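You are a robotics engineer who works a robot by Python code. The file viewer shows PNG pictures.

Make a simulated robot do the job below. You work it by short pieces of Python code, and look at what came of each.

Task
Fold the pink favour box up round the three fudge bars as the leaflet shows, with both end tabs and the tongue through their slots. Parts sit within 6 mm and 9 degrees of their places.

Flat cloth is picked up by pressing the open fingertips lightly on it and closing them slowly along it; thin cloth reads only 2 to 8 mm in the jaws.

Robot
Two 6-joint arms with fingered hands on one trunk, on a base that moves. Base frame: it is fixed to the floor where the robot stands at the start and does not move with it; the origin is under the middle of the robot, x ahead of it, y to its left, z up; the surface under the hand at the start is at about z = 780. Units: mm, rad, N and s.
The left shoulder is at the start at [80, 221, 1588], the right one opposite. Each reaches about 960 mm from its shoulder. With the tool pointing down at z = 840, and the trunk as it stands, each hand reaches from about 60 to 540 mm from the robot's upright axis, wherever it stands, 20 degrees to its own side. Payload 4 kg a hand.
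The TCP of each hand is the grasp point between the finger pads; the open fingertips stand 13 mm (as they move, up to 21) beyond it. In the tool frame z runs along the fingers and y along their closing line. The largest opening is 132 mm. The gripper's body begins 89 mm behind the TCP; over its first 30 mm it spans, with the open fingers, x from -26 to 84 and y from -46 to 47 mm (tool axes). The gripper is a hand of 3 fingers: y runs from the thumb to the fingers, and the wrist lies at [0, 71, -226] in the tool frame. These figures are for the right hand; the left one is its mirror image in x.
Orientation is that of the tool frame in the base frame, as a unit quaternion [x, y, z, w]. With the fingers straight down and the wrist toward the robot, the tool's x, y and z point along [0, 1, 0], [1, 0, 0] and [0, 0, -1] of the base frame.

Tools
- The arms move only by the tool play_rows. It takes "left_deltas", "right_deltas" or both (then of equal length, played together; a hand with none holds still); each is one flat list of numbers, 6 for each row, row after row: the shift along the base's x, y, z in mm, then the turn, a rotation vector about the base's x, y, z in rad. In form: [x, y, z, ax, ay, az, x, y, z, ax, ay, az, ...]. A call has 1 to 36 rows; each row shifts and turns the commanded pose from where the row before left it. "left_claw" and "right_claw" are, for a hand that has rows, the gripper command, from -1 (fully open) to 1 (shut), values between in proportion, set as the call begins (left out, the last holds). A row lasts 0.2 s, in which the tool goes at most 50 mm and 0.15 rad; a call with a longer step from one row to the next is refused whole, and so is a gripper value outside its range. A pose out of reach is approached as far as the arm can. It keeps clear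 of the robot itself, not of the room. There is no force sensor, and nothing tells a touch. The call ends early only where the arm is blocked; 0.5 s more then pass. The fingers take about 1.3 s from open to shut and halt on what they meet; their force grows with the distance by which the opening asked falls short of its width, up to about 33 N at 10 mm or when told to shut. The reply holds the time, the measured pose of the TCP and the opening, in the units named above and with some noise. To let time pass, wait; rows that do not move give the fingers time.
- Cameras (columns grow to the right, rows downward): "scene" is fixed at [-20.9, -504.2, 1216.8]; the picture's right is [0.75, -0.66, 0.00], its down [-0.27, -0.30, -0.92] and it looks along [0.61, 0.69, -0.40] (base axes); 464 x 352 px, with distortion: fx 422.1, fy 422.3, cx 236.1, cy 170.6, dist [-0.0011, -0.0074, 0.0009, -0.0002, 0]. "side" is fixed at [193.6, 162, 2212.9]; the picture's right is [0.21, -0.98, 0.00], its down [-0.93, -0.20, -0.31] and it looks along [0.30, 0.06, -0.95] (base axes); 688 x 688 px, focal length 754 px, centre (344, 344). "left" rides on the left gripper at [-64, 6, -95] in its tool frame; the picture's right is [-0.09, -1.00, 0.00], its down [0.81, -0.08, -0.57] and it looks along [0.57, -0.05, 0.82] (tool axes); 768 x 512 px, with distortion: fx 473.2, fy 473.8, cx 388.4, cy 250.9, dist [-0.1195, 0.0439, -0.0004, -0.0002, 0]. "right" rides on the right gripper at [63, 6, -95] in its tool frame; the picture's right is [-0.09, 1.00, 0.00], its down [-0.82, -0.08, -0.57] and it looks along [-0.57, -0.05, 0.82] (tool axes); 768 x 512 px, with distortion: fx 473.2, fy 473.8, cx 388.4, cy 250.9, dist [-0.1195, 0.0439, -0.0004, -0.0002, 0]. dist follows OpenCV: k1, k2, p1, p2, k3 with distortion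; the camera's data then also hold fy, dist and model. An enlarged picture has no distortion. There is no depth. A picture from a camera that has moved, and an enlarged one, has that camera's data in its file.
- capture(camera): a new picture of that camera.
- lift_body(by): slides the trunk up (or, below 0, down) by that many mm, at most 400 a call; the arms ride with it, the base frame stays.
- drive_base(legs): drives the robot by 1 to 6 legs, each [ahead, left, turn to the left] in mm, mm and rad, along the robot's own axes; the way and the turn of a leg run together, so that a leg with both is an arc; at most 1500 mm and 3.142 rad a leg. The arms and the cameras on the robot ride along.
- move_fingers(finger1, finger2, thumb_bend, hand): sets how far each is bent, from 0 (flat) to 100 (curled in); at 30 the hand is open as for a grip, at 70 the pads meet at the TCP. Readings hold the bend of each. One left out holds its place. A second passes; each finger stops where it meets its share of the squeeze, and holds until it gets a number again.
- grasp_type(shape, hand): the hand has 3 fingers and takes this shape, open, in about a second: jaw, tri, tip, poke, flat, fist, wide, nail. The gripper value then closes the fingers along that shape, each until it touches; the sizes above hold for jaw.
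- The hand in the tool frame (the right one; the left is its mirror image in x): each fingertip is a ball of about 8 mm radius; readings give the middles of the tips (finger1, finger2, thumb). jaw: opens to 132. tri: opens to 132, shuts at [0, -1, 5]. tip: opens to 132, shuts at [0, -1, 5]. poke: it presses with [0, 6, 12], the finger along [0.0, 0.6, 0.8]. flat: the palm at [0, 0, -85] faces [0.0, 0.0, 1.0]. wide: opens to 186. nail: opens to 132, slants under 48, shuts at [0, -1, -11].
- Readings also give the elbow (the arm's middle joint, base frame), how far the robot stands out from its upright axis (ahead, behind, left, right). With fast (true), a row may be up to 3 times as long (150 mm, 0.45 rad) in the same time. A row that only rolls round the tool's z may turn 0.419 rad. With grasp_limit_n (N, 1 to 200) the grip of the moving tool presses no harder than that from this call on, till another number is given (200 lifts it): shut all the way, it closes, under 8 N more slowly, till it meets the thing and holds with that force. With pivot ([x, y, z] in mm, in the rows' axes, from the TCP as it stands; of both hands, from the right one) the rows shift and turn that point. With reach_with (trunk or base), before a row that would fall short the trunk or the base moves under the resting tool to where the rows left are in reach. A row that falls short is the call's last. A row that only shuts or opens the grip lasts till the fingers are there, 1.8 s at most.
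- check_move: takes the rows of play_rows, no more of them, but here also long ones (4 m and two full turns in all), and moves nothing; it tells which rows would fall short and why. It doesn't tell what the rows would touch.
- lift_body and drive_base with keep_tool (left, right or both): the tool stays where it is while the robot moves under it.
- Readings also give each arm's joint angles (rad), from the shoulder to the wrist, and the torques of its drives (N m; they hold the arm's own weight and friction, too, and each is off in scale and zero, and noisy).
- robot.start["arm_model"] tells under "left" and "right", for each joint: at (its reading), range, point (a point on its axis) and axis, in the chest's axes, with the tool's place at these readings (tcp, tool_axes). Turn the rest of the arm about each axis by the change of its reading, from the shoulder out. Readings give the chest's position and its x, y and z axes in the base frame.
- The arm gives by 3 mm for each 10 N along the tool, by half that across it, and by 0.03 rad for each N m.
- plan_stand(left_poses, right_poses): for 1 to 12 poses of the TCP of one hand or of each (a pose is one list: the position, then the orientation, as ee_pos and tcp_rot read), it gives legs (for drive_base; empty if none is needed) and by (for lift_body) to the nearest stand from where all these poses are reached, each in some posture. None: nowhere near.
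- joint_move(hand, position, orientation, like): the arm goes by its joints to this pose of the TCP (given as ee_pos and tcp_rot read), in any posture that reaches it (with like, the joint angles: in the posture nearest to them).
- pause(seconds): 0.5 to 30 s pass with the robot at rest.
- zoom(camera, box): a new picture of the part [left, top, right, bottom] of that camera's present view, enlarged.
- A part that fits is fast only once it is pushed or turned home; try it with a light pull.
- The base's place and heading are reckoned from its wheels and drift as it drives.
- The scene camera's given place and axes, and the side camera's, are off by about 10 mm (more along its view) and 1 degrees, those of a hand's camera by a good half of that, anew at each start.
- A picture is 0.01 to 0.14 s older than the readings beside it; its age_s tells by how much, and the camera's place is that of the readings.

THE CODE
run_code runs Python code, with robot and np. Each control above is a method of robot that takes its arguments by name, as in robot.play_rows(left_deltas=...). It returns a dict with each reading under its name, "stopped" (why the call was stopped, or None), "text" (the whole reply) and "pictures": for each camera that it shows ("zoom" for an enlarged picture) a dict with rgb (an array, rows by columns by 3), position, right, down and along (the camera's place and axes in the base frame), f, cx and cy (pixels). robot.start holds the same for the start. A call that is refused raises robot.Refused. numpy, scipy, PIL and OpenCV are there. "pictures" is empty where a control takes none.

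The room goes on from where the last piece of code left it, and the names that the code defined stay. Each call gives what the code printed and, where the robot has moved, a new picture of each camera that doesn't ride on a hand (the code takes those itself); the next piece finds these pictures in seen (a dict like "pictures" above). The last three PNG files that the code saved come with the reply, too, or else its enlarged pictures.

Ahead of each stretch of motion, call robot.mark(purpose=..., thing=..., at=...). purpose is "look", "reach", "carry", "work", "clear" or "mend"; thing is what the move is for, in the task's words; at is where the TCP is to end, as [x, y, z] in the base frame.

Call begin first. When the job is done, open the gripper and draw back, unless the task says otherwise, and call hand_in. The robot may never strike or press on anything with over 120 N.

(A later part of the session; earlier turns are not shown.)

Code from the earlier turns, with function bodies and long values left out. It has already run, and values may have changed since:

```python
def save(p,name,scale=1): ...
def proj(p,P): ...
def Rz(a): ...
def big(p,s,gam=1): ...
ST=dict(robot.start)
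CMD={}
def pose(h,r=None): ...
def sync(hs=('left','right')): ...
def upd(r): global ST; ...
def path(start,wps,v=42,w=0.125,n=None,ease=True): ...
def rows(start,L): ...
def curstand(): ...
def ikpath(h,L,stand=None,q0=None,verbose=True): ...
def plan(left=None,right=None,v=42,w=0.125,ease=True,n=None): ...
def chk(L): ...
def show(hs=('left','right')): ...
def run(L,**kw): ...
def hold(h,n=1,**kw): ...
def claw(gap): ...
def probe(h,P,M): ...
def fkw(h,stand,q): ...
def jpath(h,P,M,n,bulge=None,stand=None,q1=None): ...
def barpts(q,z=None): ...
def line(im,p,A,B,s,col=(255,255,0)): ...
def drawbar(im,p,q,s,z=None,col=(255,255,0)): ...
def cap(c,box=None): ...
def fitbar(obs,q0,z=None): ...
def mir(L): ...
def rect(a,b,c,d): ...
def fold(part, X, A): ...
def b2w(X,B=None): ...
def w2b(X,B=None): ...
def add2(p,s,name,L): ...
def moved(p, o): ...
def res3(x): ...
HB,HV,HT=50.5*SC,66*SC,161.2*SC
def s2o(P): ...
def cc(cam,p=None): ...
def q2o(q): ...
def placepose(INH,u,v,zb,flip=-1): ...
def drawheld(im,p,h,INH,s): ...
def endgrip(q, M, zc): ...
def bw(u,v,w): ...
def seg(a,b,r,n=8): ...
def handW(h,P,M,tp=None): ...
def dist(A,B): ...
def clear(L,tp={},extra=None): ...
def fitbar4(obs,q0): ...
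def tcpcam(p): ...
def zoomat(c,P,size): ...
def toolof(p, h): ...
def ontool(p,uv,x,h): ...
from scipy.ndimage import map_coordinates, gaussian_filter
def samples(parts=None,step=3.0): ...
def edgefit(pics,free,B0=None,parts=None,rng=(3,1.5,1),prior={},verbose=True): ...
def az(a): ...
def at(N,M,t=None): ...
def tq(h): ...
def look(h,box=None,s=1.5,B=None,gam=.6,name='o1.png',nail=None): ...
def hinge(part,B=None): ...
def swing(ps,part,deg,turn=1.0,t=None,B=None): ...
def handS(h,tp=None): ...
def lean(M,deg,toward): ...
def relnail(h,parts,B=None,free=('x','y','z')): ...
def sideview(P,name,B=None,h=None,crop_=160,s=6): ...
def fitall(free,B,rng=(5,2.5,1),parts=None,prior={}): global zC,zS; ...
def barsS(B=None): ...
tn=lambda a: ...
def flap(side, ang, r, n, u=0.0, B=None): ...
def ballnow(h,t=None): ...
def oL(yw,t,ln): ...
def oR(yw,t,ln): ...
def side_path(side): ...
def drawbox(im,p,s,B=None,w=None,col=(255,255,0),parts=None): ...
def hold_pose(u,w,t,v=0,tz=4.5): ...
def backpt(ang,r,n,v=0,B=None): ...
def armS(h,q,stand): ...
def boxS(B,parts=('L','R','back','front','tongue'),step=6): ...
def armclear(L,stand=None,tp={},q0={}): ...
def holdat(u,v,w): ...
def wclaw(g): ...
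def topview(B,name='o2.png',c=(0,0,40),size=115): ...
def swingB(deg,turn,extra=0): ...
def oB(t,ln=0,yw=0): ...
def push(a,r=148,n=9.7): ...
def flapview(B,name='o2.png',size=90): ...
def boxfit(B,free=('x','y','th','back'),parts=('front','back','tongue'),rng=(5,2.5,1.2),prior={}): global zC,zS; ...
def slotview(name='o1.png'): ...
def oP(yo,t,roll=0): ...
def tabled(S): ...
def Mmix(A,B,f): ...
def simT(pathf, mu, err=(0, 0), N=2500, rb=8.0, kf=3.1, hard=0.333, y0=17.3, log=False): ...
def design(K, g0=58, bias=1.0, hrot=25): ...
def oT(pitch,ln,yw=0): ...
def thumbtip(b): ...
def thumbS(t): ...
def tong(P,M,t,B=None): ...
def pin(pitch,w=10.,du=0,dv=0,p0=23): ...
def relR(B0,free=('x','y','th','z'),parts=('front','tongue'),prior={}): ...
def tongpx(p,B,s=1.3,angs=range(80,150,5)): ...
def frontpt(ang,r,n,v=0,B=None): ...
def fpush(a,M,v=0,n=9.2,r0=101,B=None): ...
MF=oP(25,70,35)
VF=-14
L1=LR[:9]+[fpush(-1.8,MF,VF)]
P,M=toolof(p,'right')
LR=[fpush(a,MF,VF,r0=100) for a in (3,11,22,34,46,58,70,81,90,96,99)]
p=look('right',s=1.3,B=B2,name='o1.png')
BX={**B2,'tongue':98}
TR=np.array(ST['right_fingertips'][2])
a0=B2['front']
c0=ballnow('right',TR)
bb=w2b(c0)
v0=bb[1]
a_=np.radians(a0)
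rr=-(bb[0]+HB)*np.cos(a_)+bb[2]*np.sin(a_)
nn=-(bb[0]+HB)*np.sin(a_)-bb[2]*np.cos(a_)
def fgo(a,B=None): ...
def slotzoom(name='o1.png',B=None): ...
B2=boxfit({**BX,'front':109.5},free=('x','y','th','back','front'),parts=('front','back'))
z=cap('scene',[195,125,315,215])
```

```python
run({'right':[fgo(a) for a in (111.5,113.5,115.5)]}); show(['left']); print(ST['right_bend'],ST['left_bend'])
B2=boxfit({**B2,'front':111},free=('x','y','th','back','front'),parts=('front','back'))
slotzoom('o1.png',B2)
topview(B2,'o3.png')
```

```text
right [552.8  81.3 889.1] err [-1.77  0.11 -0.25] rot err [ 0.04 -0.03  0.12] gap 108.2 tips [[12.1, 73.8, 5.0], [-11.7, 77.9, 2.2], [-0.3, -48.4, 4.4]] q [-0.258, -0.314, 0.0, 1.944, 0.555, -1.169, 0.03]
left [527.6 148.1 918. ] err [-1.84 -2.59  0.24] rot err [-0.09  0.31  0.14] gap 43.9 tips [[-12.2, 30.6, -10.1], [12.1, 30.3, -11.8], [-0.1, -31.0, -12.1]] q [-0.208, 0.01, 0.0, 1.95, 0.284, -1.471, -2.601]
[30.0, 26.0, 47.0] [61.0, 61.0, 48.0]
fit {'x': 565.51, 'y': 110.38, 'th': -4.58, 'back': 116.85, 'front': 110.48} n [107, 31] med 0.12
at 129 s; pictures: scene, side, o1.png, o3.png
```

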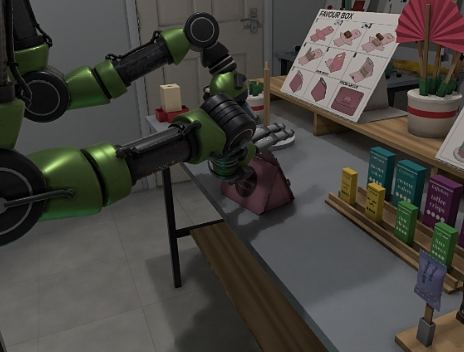

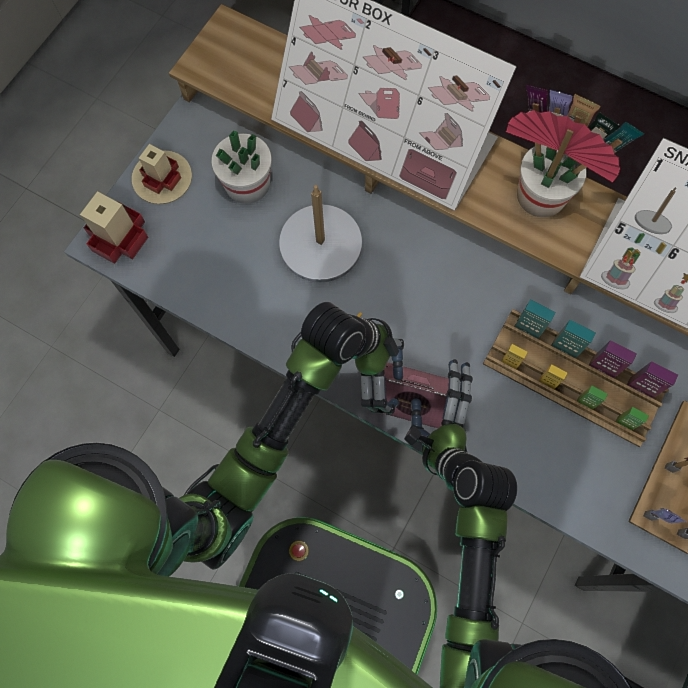

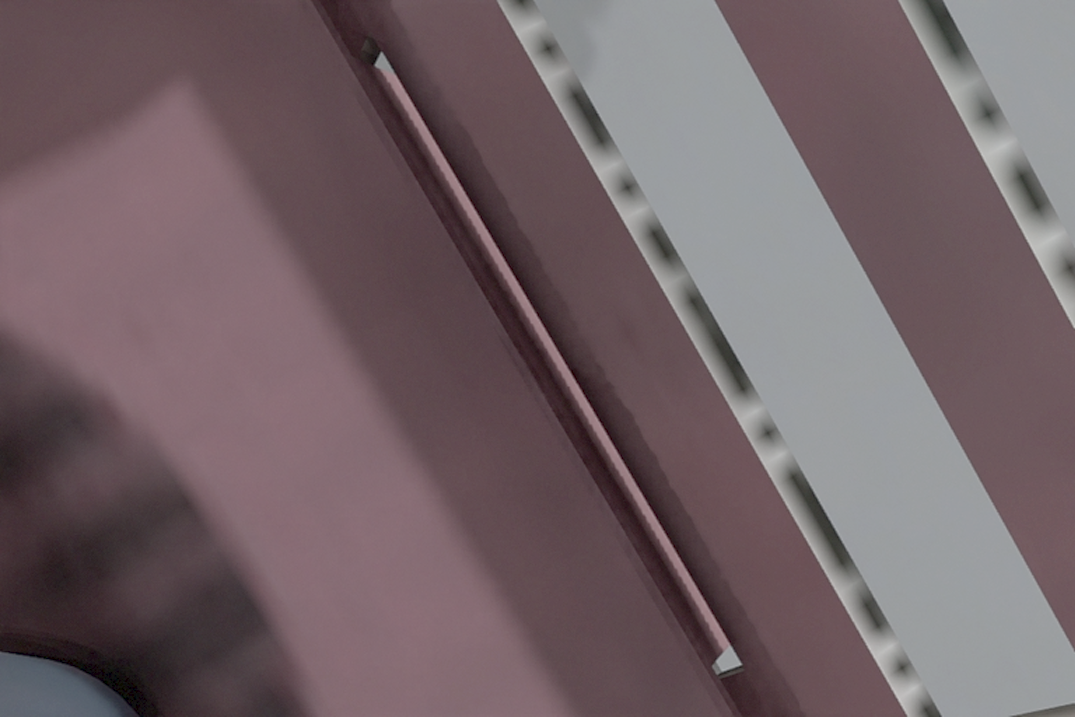

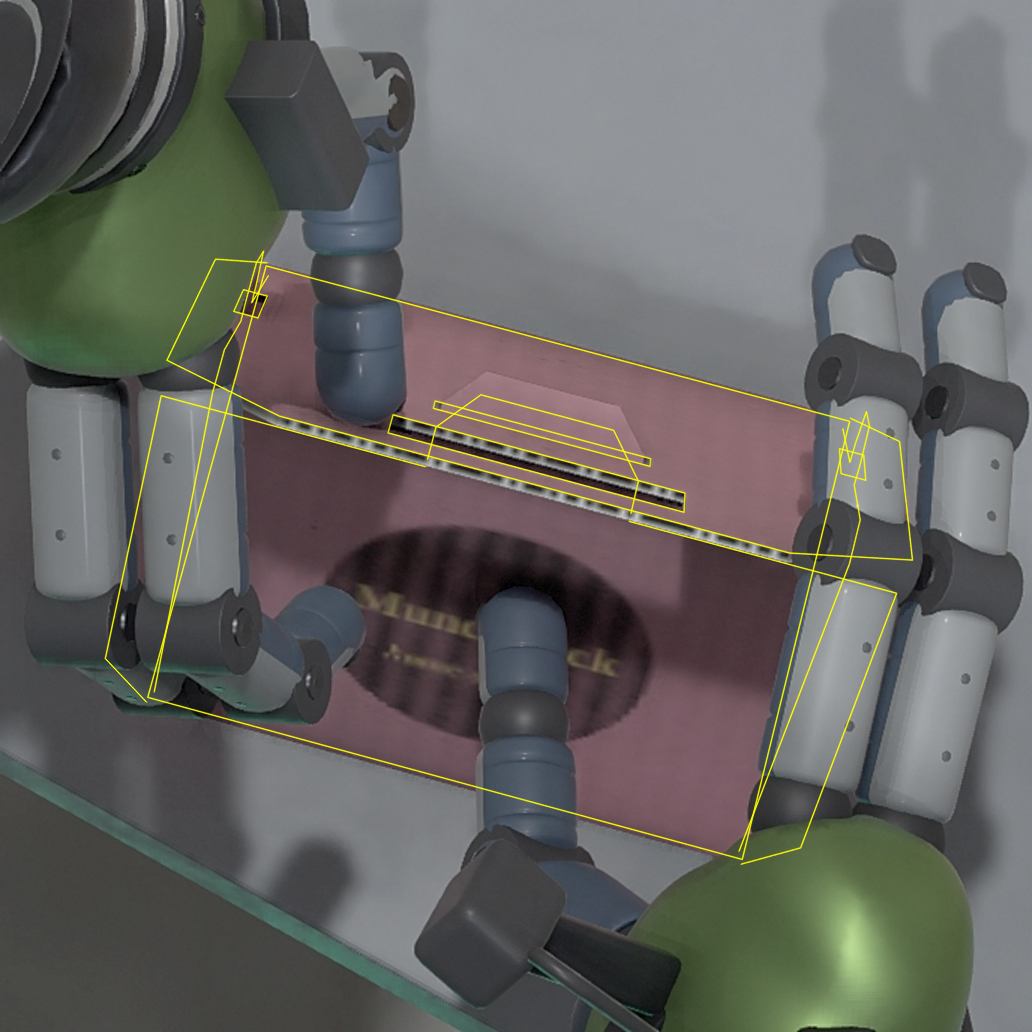

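```python
def tipview(B,angs,name='o3.png',tg=98):
    z=zoomat('side',backpt(116.8,107,0,0,B),115); s=2.4; im=big(z,s,.7); q=cc(z)
    for a,col in zip(angs,((255,255,0),(0,255,255),(0,255,0))):
        X=b2w(fold('tongue',np.array([[-180.3,13.8,-1],[-180.3,-13.8,-1]]),{**B,'front':a,'tongue':tg}),B); line(im,q,X[0],X[0]*.7+X[1]*.3,s,col)
    u,v=(proj(q,backpt(116.8,107,0,0,B))*s).astype(int); save(im[v-300:v+300,u-560:u+560],name)
tipview(B2,(112,114,116.6))
p=cap('right'); P,M=toolof(p,'right'); c=w2b(P+M@np.array(ST['right_fingertips'][2]),B2); print('ball',c, 'angle',np.degrees(np.arctan2(c[2],-(c[0]+HB))+np.arcsin(9/np.hypot(c[2],c[0]+HB))))
save(big(p,1.3,.6),'o1.png')
z=cap('scene',[225,140,305,220]); save(big(z,2.4,.5),'o2.png')
```

```text
ball [-29.31  -7.69  68.03] angle 114.02998516848686
at 129 s; pictures: o3.png, o1.png, o2.png
```

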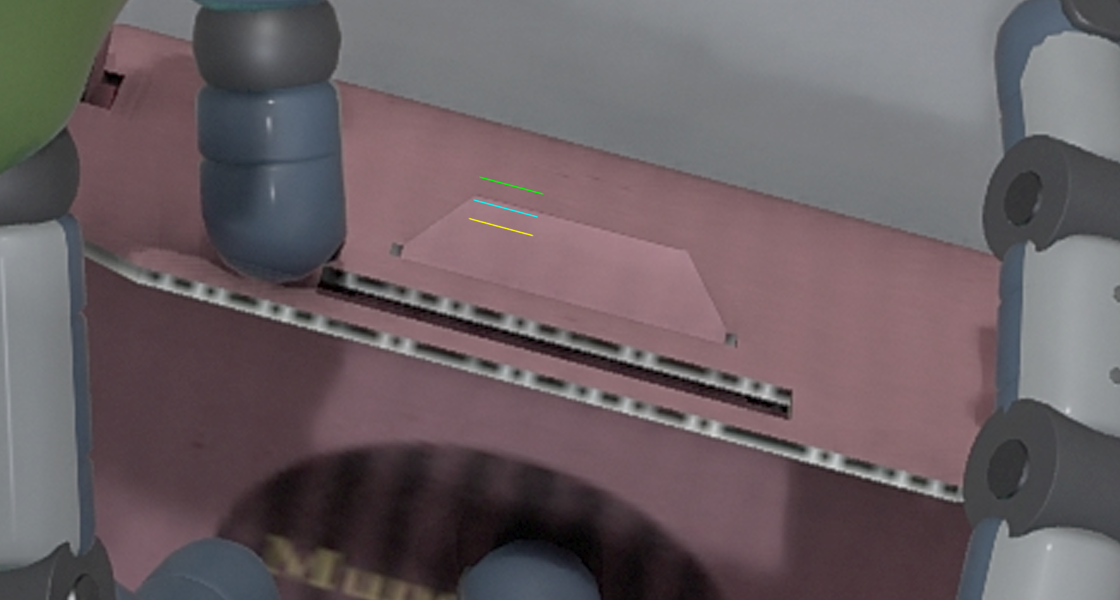

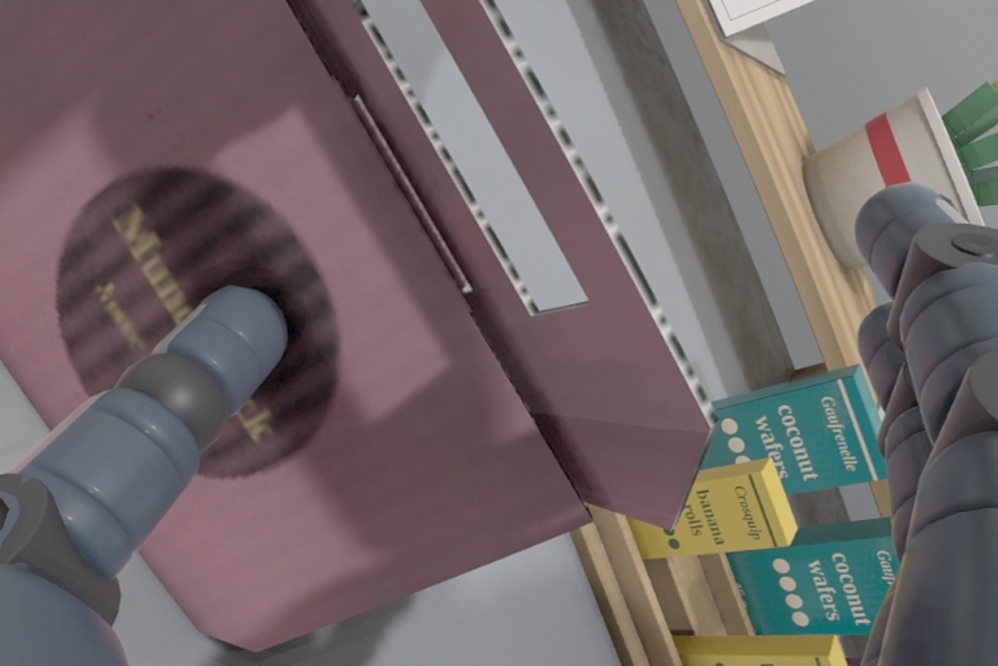

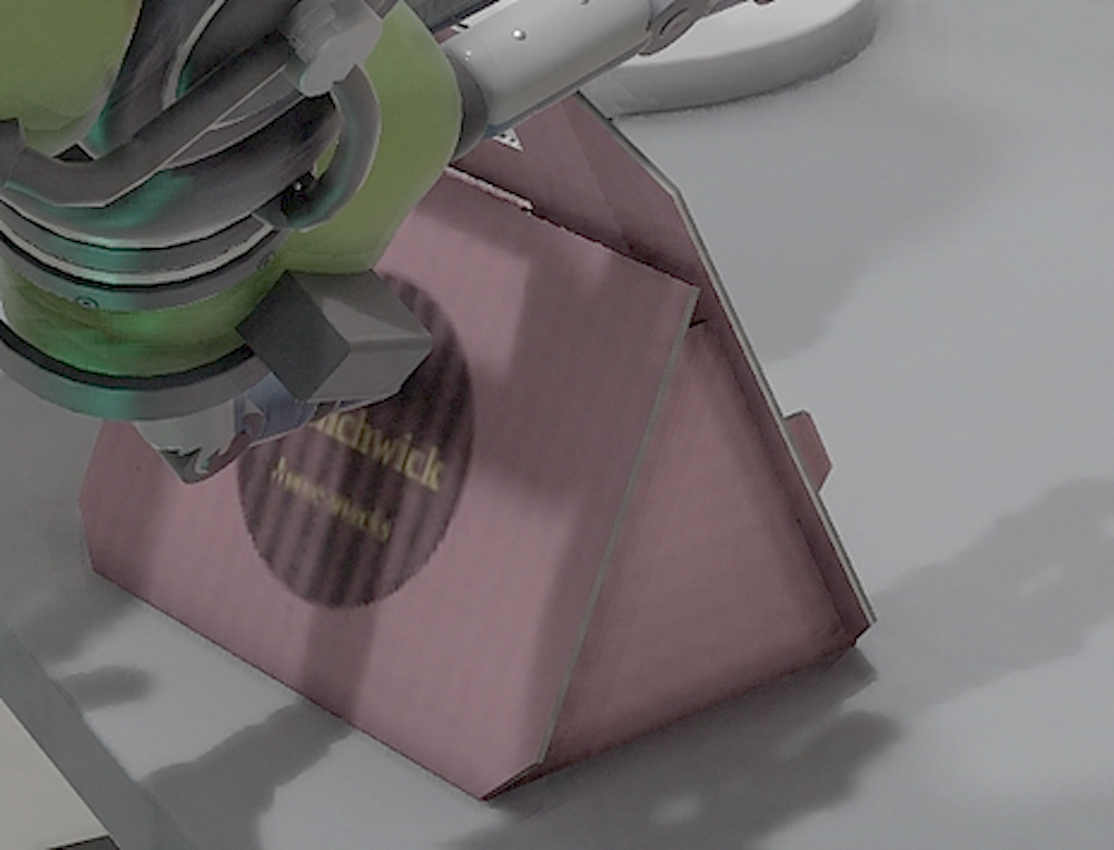

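```python
BX={**B2,'tongue':98,'front':114}; RB=Rz(BX['th']); nF=RB@np.array([np.sin(np.radians(115.5)),0,np.cos(np.radians(115.5))])
P_,M_=CMD['right']
run({'right':[(P_+nF*d,M_) for d in (2.2,4)]}); show(['left']); print(ST['right_bend'],ST['left_bend'])
B2=boxfit({**BX,'front':116.5},free=('x','y','th','back'),parts=('front','back'))
tipview(B2,(114,115.5,117))
p=cap('right'); P,M=toolof(p,'right'); c=w2b(P+M@np.array(ST['right_fingertips'][2]),B2); print('ball',c, 'angle',np.degrees(np.arctan2(c[2],-(c[0]+HB))+np.arcsin(9/np.hypot(c[2],c[0]+HB))))
save(big(p,1.3,.6),'o1.png')
z=cap('scene',[225,140,305,220]); save(big(z,2.4,.5),'o2.png')
```

```text
right [556.4  80.5 886.7] err [-1.76 -0.4  -0.93] rot err [0.06 0.03 0.06] gap 107.9 tips [[12.1, 73.8, 5.0], [-11.7, 77.9, 2.2], [0.0, -48.3, 3.7]] q [-0.253, -0.305, 0.0, 1.934, 0.56, -1.171, 0.024]
left [527.7 148.1 918.3] err [-1.74 -2.59  0.54] rot err [-0.09  0.31  0.14] gap 44.7 tips [[-12.2, 30.6, -10.1], [12.1, 30.3, -11.8], [0.1, -32.2, -11.5]] q [-0.208, 0.012, 0.0, 1.95, 0.284, -1.471, -2.602]
[30.0, 26.0, 48.0] [61.0, 61.0, 48.0]
fit {'x': 566.29, 'y': 110.23, 'th': -3.96, 'back': 116.67} n [86, 34] med 0.17
ball [-28.95  -7.59  68.09] angle 114.28229189659545
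at 129 s; pictures: scene, side, o3.png, o1.png, o2.png
```

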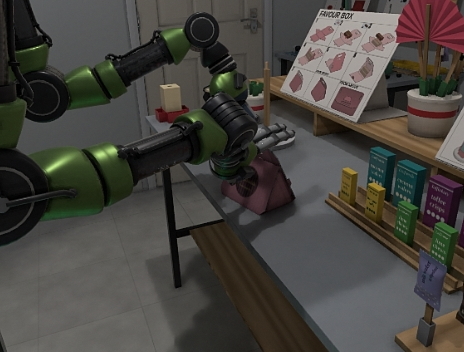

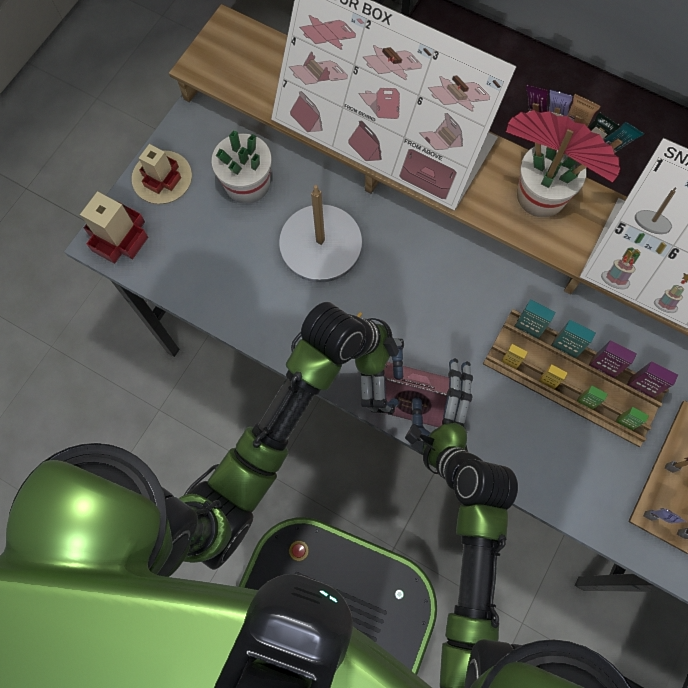

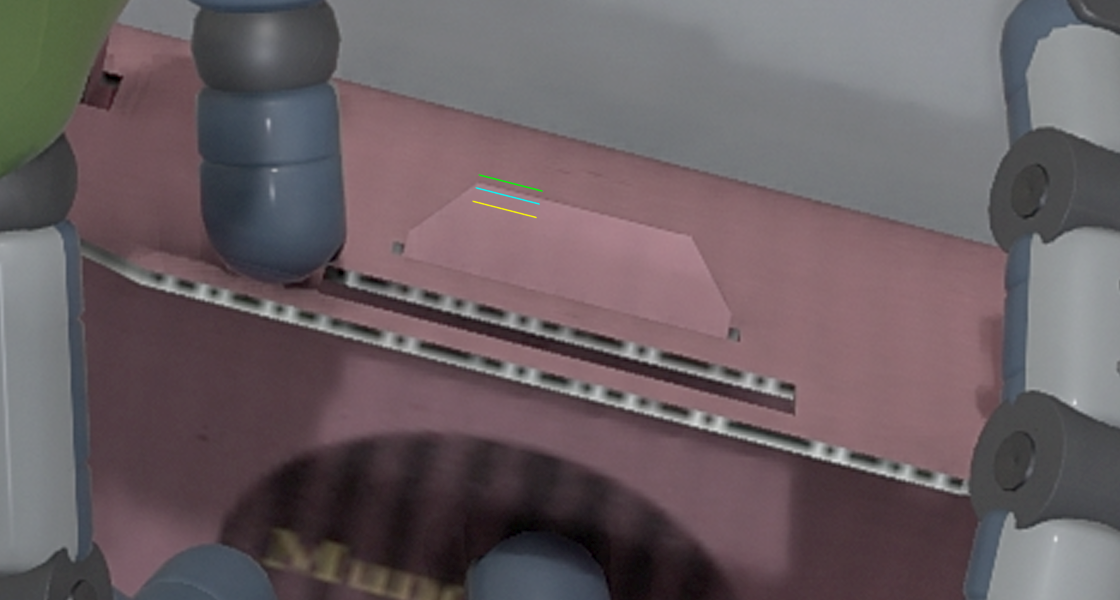

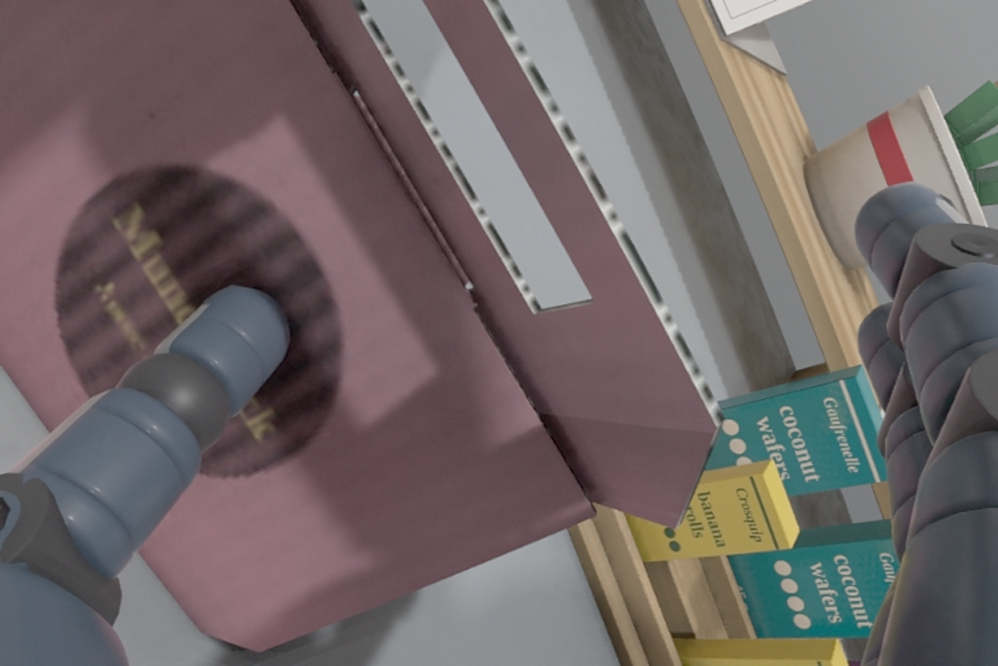

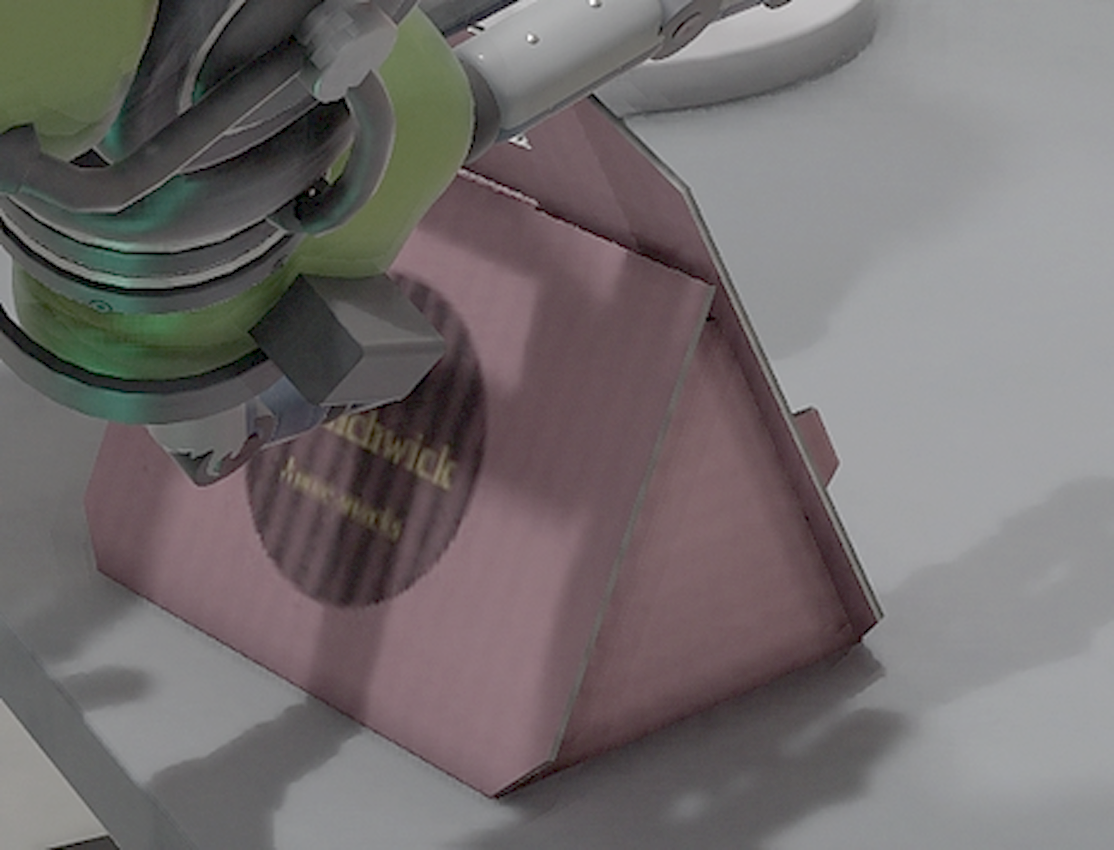

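```python
r=robot.pause(seconds=30); upd(r); show(['right','left'])
B2=boxfit({**B2,'front':116},free=('x','y','th','back'),parts=('front','back'))
tipview(B2,(114,115.5,117))
p=cap('right'); save(big(p,1.3,.6),'o1.png')
zH=cap('scene',[225,140,305,220]); save(big(zH,2.4,.5),'o2.png')
```

```text
right [557.9  79.5 886.6] err [-0.26 -1.4  -1.03] rot err [ 0.04 -0.03  0.12] gap 107.0 tips [[12.1, 73.8, 5.0], [-11.7, 77.9, 2.2], [0.0, -48.3, 3.7]] q [-0.253, -0.305, 0.0, 1.93, 0.559, -1.168, 0.024]
left [527.6 148.1 918.1] err [-1.84 -2.59  0.34] rot err [-0.09  0.31  0.14] gap 44.6 tips [[-12.2, 30.6, -10.1], [12.1, 30.3, -11.8], [0.1, -30.9, -11.9]] q [-0.208, 0.012, 0.0, 1.95, 0.284, -1.471, -2.601]
fit {'x': 565.08, 'y': 113.59, 'th': -1.18, 'back': 115.62} n [101, 17] med 0.3
at 159 s; pictures: scene, side, o3.png, o1.png, o2.png
```

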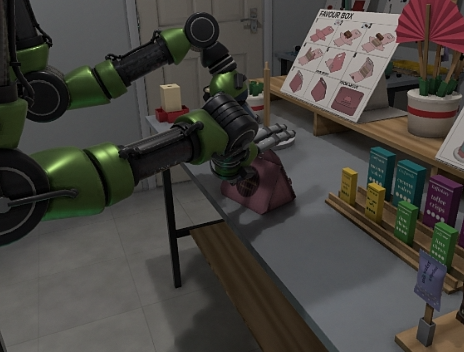

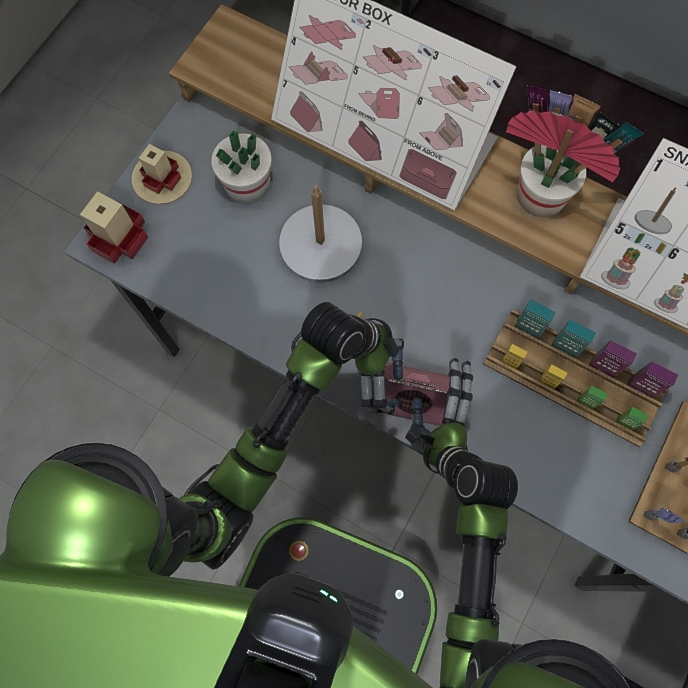

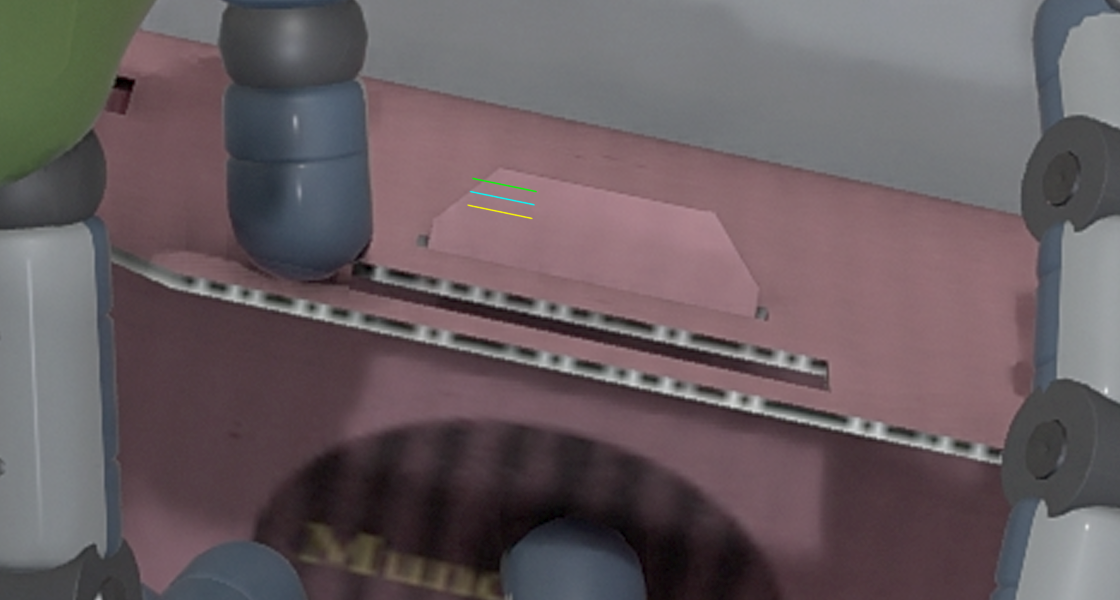

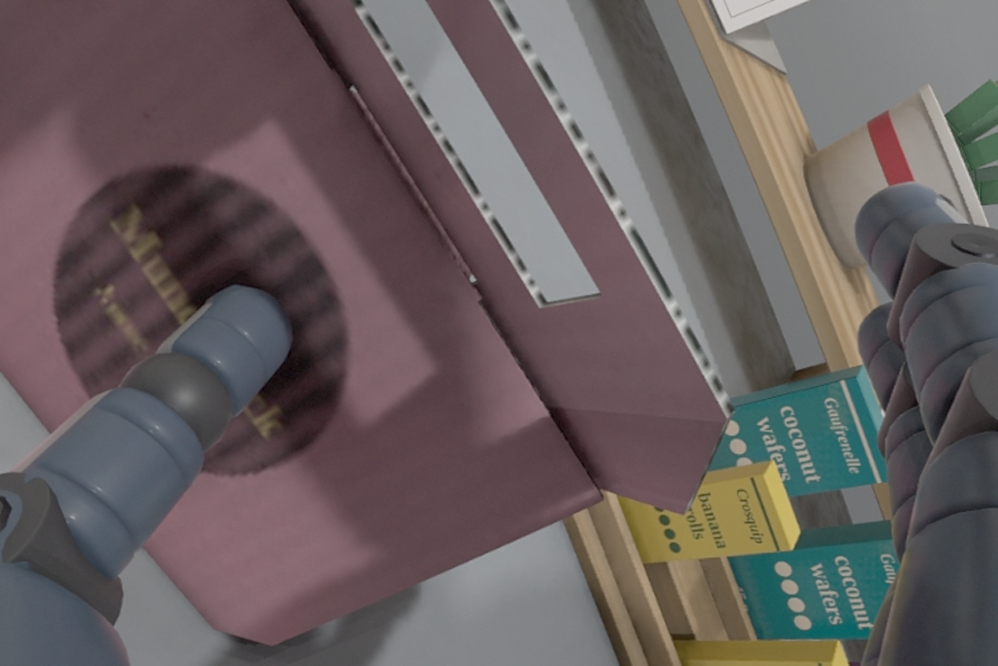

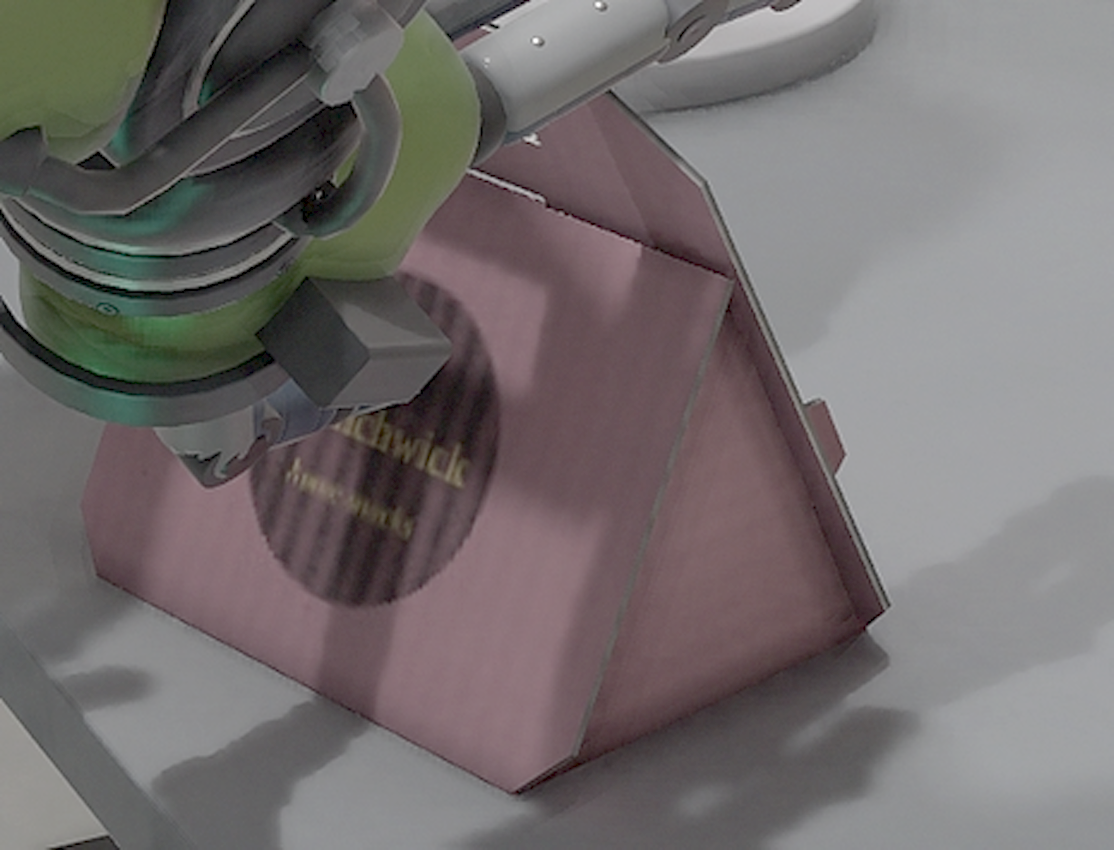

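```python
RB=Rz(np.radians(-1.5)); nF=RB@np.array([.894,0,-.448]); nB=RB@np.array([.894,0,.448])
PR,MR=CMD['right']; PL,ML=CMD['left']
robot.mark(purpose='clear',thing='favour box: let go gently',at=[float(x) for x in PR-nF*4.5])
run({'right':[(PR-nF*d,MR) for d in (2,4.5,4.5)],'left':[(PL+nB*d,ML) for d in (2,4.5,4.5)]})
tipview(B2,(114,115.5,117))
p=cap('right'); save(big(p,1.3,.6),'o1.png')
zI=cap('scene',[225,140,305,220]); save(big(zI,2.4,.5),'o2.png')
```

```text
right [552.7  81.4 887.4] err [-1.44  0.39 -2.25] rot err [-0.15  0.01  0.11] gap 108.0 tips [[12.1, 73.8, 5.0], [-11.7, 77.9, 2.2], [0.1, -49.1, 3.4]] q [-0.258, -0.316, 0.0, 1.944, 0.555, -1.168, 0.03]
left [531.8 146.6 919.1] err [-1.66 -3.99 -0.68] rot err [-0.12  0.3   0.06] gap 44.4 tips [[-12.2, 30.6, -10.1], [12.1, 30.3, -11.8], [0.1, -30.9, -11.9]] q [-0.202, 0.023, 0.0, 1.943, 0.288, -1.477, -2.604]
at 160 s; pictures: scene, side, o3.png, o1.png, o2.png
```

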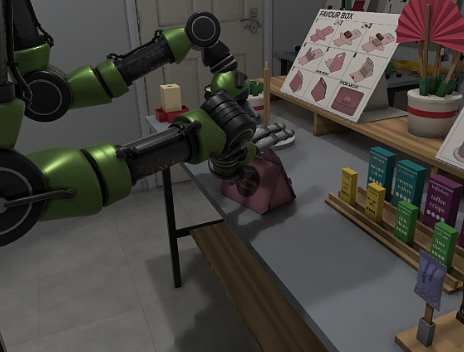

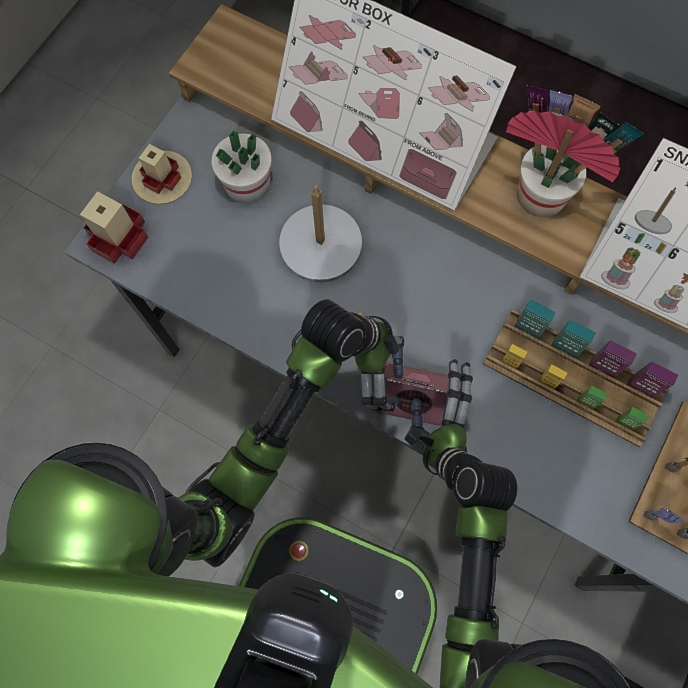

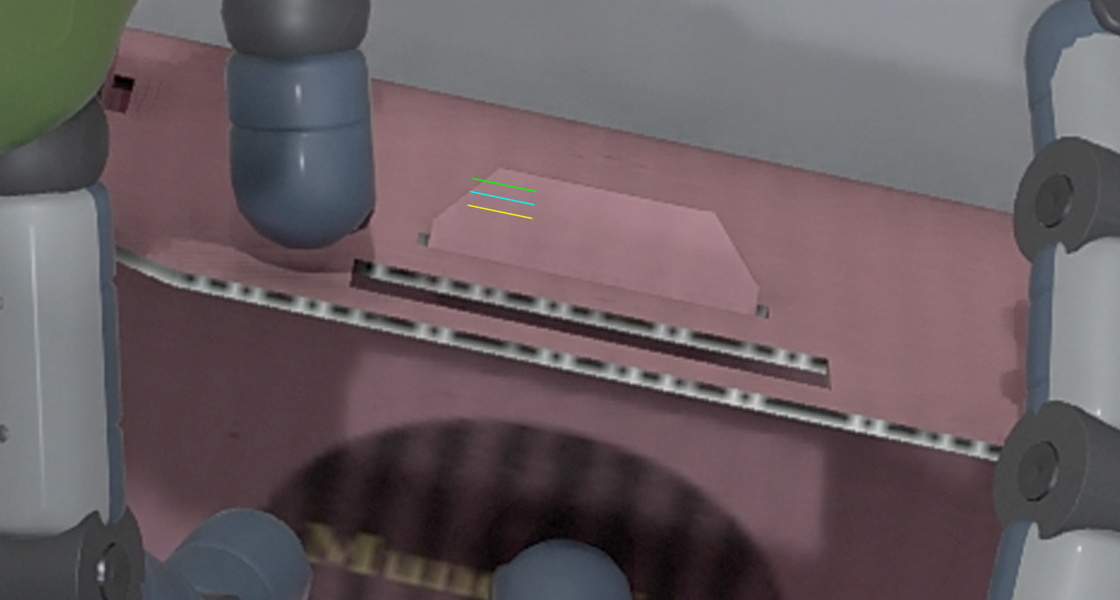

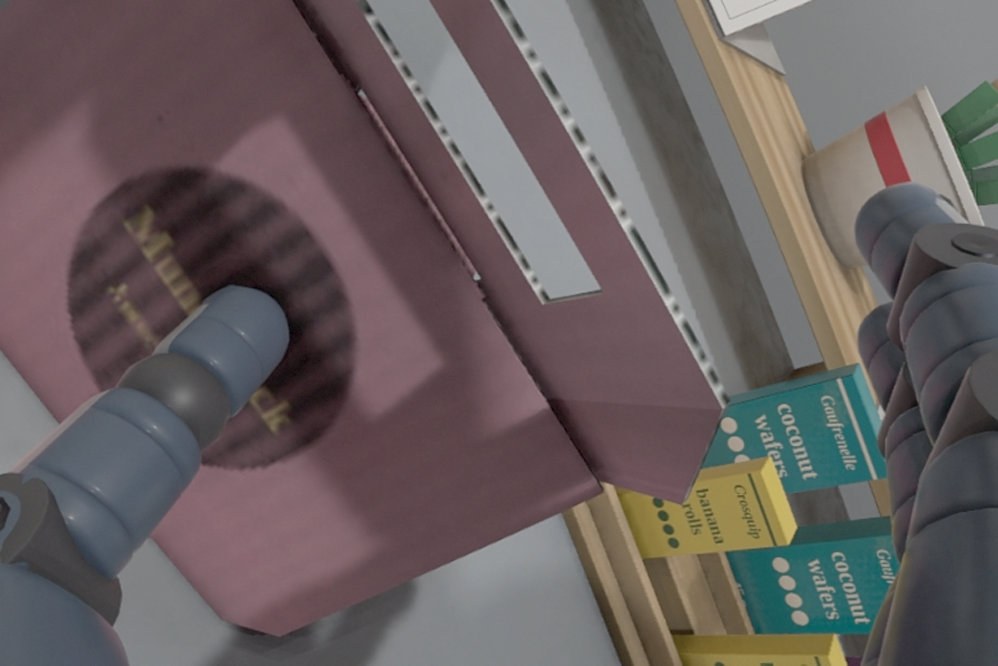

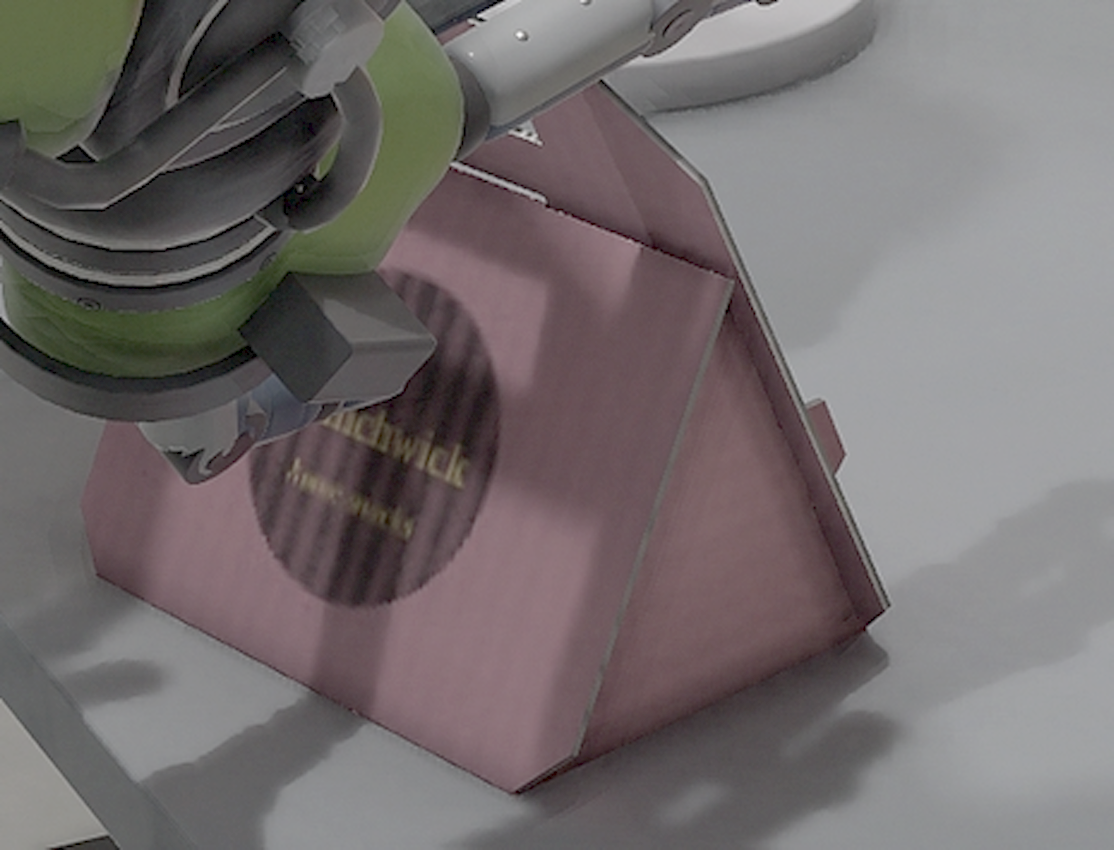

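```python
BX={**B2,'x':566.5,'y':111,'th':np.radians(-1.8),'back':116.6,'front':116.2,'tongue':97}; RB=Rz(BX['th'])
PR,MR=CMD['right']; PL,ML=CMD['left']
R1=[(PR+RB@np.array(d),MR) for d in ([-10,-1,5],[-28,-6,14])]; L1=[(PL+RB@np.array(d),ML) for d in ([3,0,12],[4,4,36])]
R2=[(PR+RB@np.array(d),MR) for d in ([-50,-18,28],[-78,-40,48],[-100,-60,64],[-110,-70,72])]; L2=[(PL+RB@np.array(d),ML) for d in ([0,12,58],[-10,30,82],[-22,48,102],[-28,56,110])]
L={'right':R1+R2,'left':L1+L2}; OP=[[12,74,5],[-12,74,5],[0,-75,4]]
chk(L); armclear(L,tp={'left':OP,'right':OP}); clear(L,{'left':OP,'right':OP}); S=boxS(BX)
for h in L: print(h,[round(dist(handW(h,*ps,None if i<1 else OP),S)) for i,ps in enumerate(L[h])],[round(dist(handW(h,*ps),S)) for ps in L[h]])
```

```text
right n 6 ik err 0.0 q min [-0.27 -0.61  1.98  0.55 -1.46 -0.23] max [ 0.12 -0.34  2.34  0.66 -1.17  0.04]
left n 6 ik err 0.0 q min [-0.19  0.03  1.97  0.29 -1.85 -2.61] max [-0.06  0.06  2.28  0.36 -1.51 -2.59]
every row is in reach
left fingertips at the last pose, as now bent (base frame): [[483.0, 225.0, 1043.0], [484.0, 204.0, 1054.0], [540.0, 205.0, 1028.0]]
right fingertips at the last pose, as now bent (base frame): [[478.0, -8.0, 1022.0], [479.0, -31.0, 1013.0], [424.0, 39.0, 921.0]]
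arm-arm [17, 32, 59, 102, 140, 158]
right clear {'star': 174, 'pole': 374, 'yellow': 121, 'teal': 164, 'rack': 157, 'lantern': 625, 'pot': 559, 'other': 17}
left clear {'star': 102, 'pole': 240, 'yellow': 180, 'teal': 216, 'rack': 176, 'lantern': 489, 'pot': 421, 'other': 17}
right [15, 34, 48, 81, 112, 123] [15, 35, 49, 81, 101, 112]
left [14, 45, 51, 58, 71, 78] [14, 30, 47, 70, 94, 105]
at 160 s; pictures: scene, side
```

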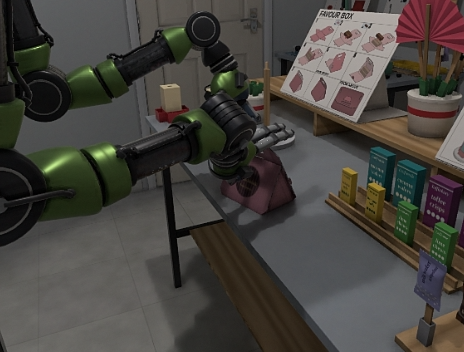

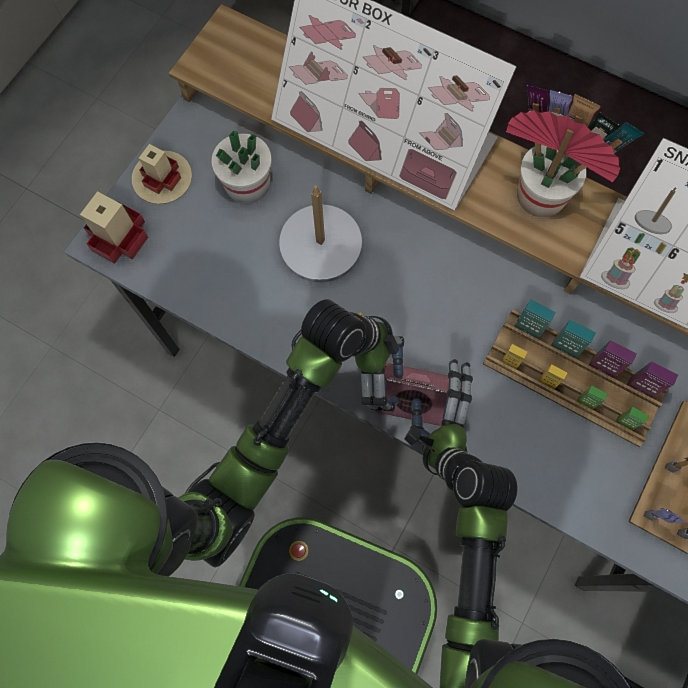

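```python
robot.mark(purpose='clear',thing='favour box: hands clear',at=[float(x) for x in R2[-1][0]])
run({'right':R1,'left':L1})
run({'right':R2,'left':L2},left_claw=-1,right_claw=-1)
zA=zoomat('side',b2w([0,0,70]),115)
r=robot.pause(seconds=4); upd(r)
B3=boxfit(BX,free=('x','y','th','back','front'),parts=('front','back'))
z=zoomat('side',b2w([0,0,70]),115); save(big(z,1.5,.65),'o3.png'); print('change over 4 s',np.abs(gaussian_filter(z['rgb'].astype(float)-zA['rgb'],(2,2,0))).max())
z=cap('scene',[210,125,320,225]); save(big(z,2.4,.5),'o2.png')
p=cap('left'); p2=cap('right'); save(np.vstack([big(p,1,.6),big(p2,1,.6)]),'o1.png')
```

```text
right [524.3  75.4 900.9] err [-1.67 -0.49 -2.75] rot err [-0.07  0.05 -0.02] gap 108.0 tips [[12.1, 73.8, 5.0], [-11.7, 77.9, 2.2], [0.1, -49.1, 3.4]] q [-0.239, -0.394, 0.0, 2.04, 0.559, -1.19, 0.021]
left [538.3 150.8 953.5] err [ 0.71 -3.66 -2.28] rot err [-0.09  0.31  0.14] gap 43.5 tips [[-12.2, 30.6, -10.1], [12.1, 30.3, -11.8], [0.1, -30.9, -11.9]] q [-0.185, 0.061, 0.0, 2.004, 0.293, -1.576, -2.59]
right [441.6  15.2 962.3] err [-0.4   0.7   0.65] rot err [-0.02 -0.01  0.19] gap 131.1 tips [[12.1, 73.8, 5.0], [-12.2, 74.8, 5.5], [-0.3, -74.7, 4.1]] q [0.124, -0.611, 0.0, 2.339, 0.663, -1.466, -0.234]
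left [ 508.2  205.8 1027.9] err [ 0.96 -1.64 -1.88] rot err [-0.09  0.31  0.14] gap 131.8 tips [[-11.1, 74.0, 6.5], [12.1, 74.1, 6.0], [0.1, -75.2, 4.0]] q [-0.07, 0.049, 0.0, 2.264, 0.361, -1.84, -2.601]
fit {'x': 568.15, 'y': 110.47, 'th': -1.43, 'back': 116.76, 'front': 114.97} n [283, 126] med 0.13
change over 4 s 27.311098193814882
at 166 s; pictures: scene, side, o3.png, o2.png, o1.png
```

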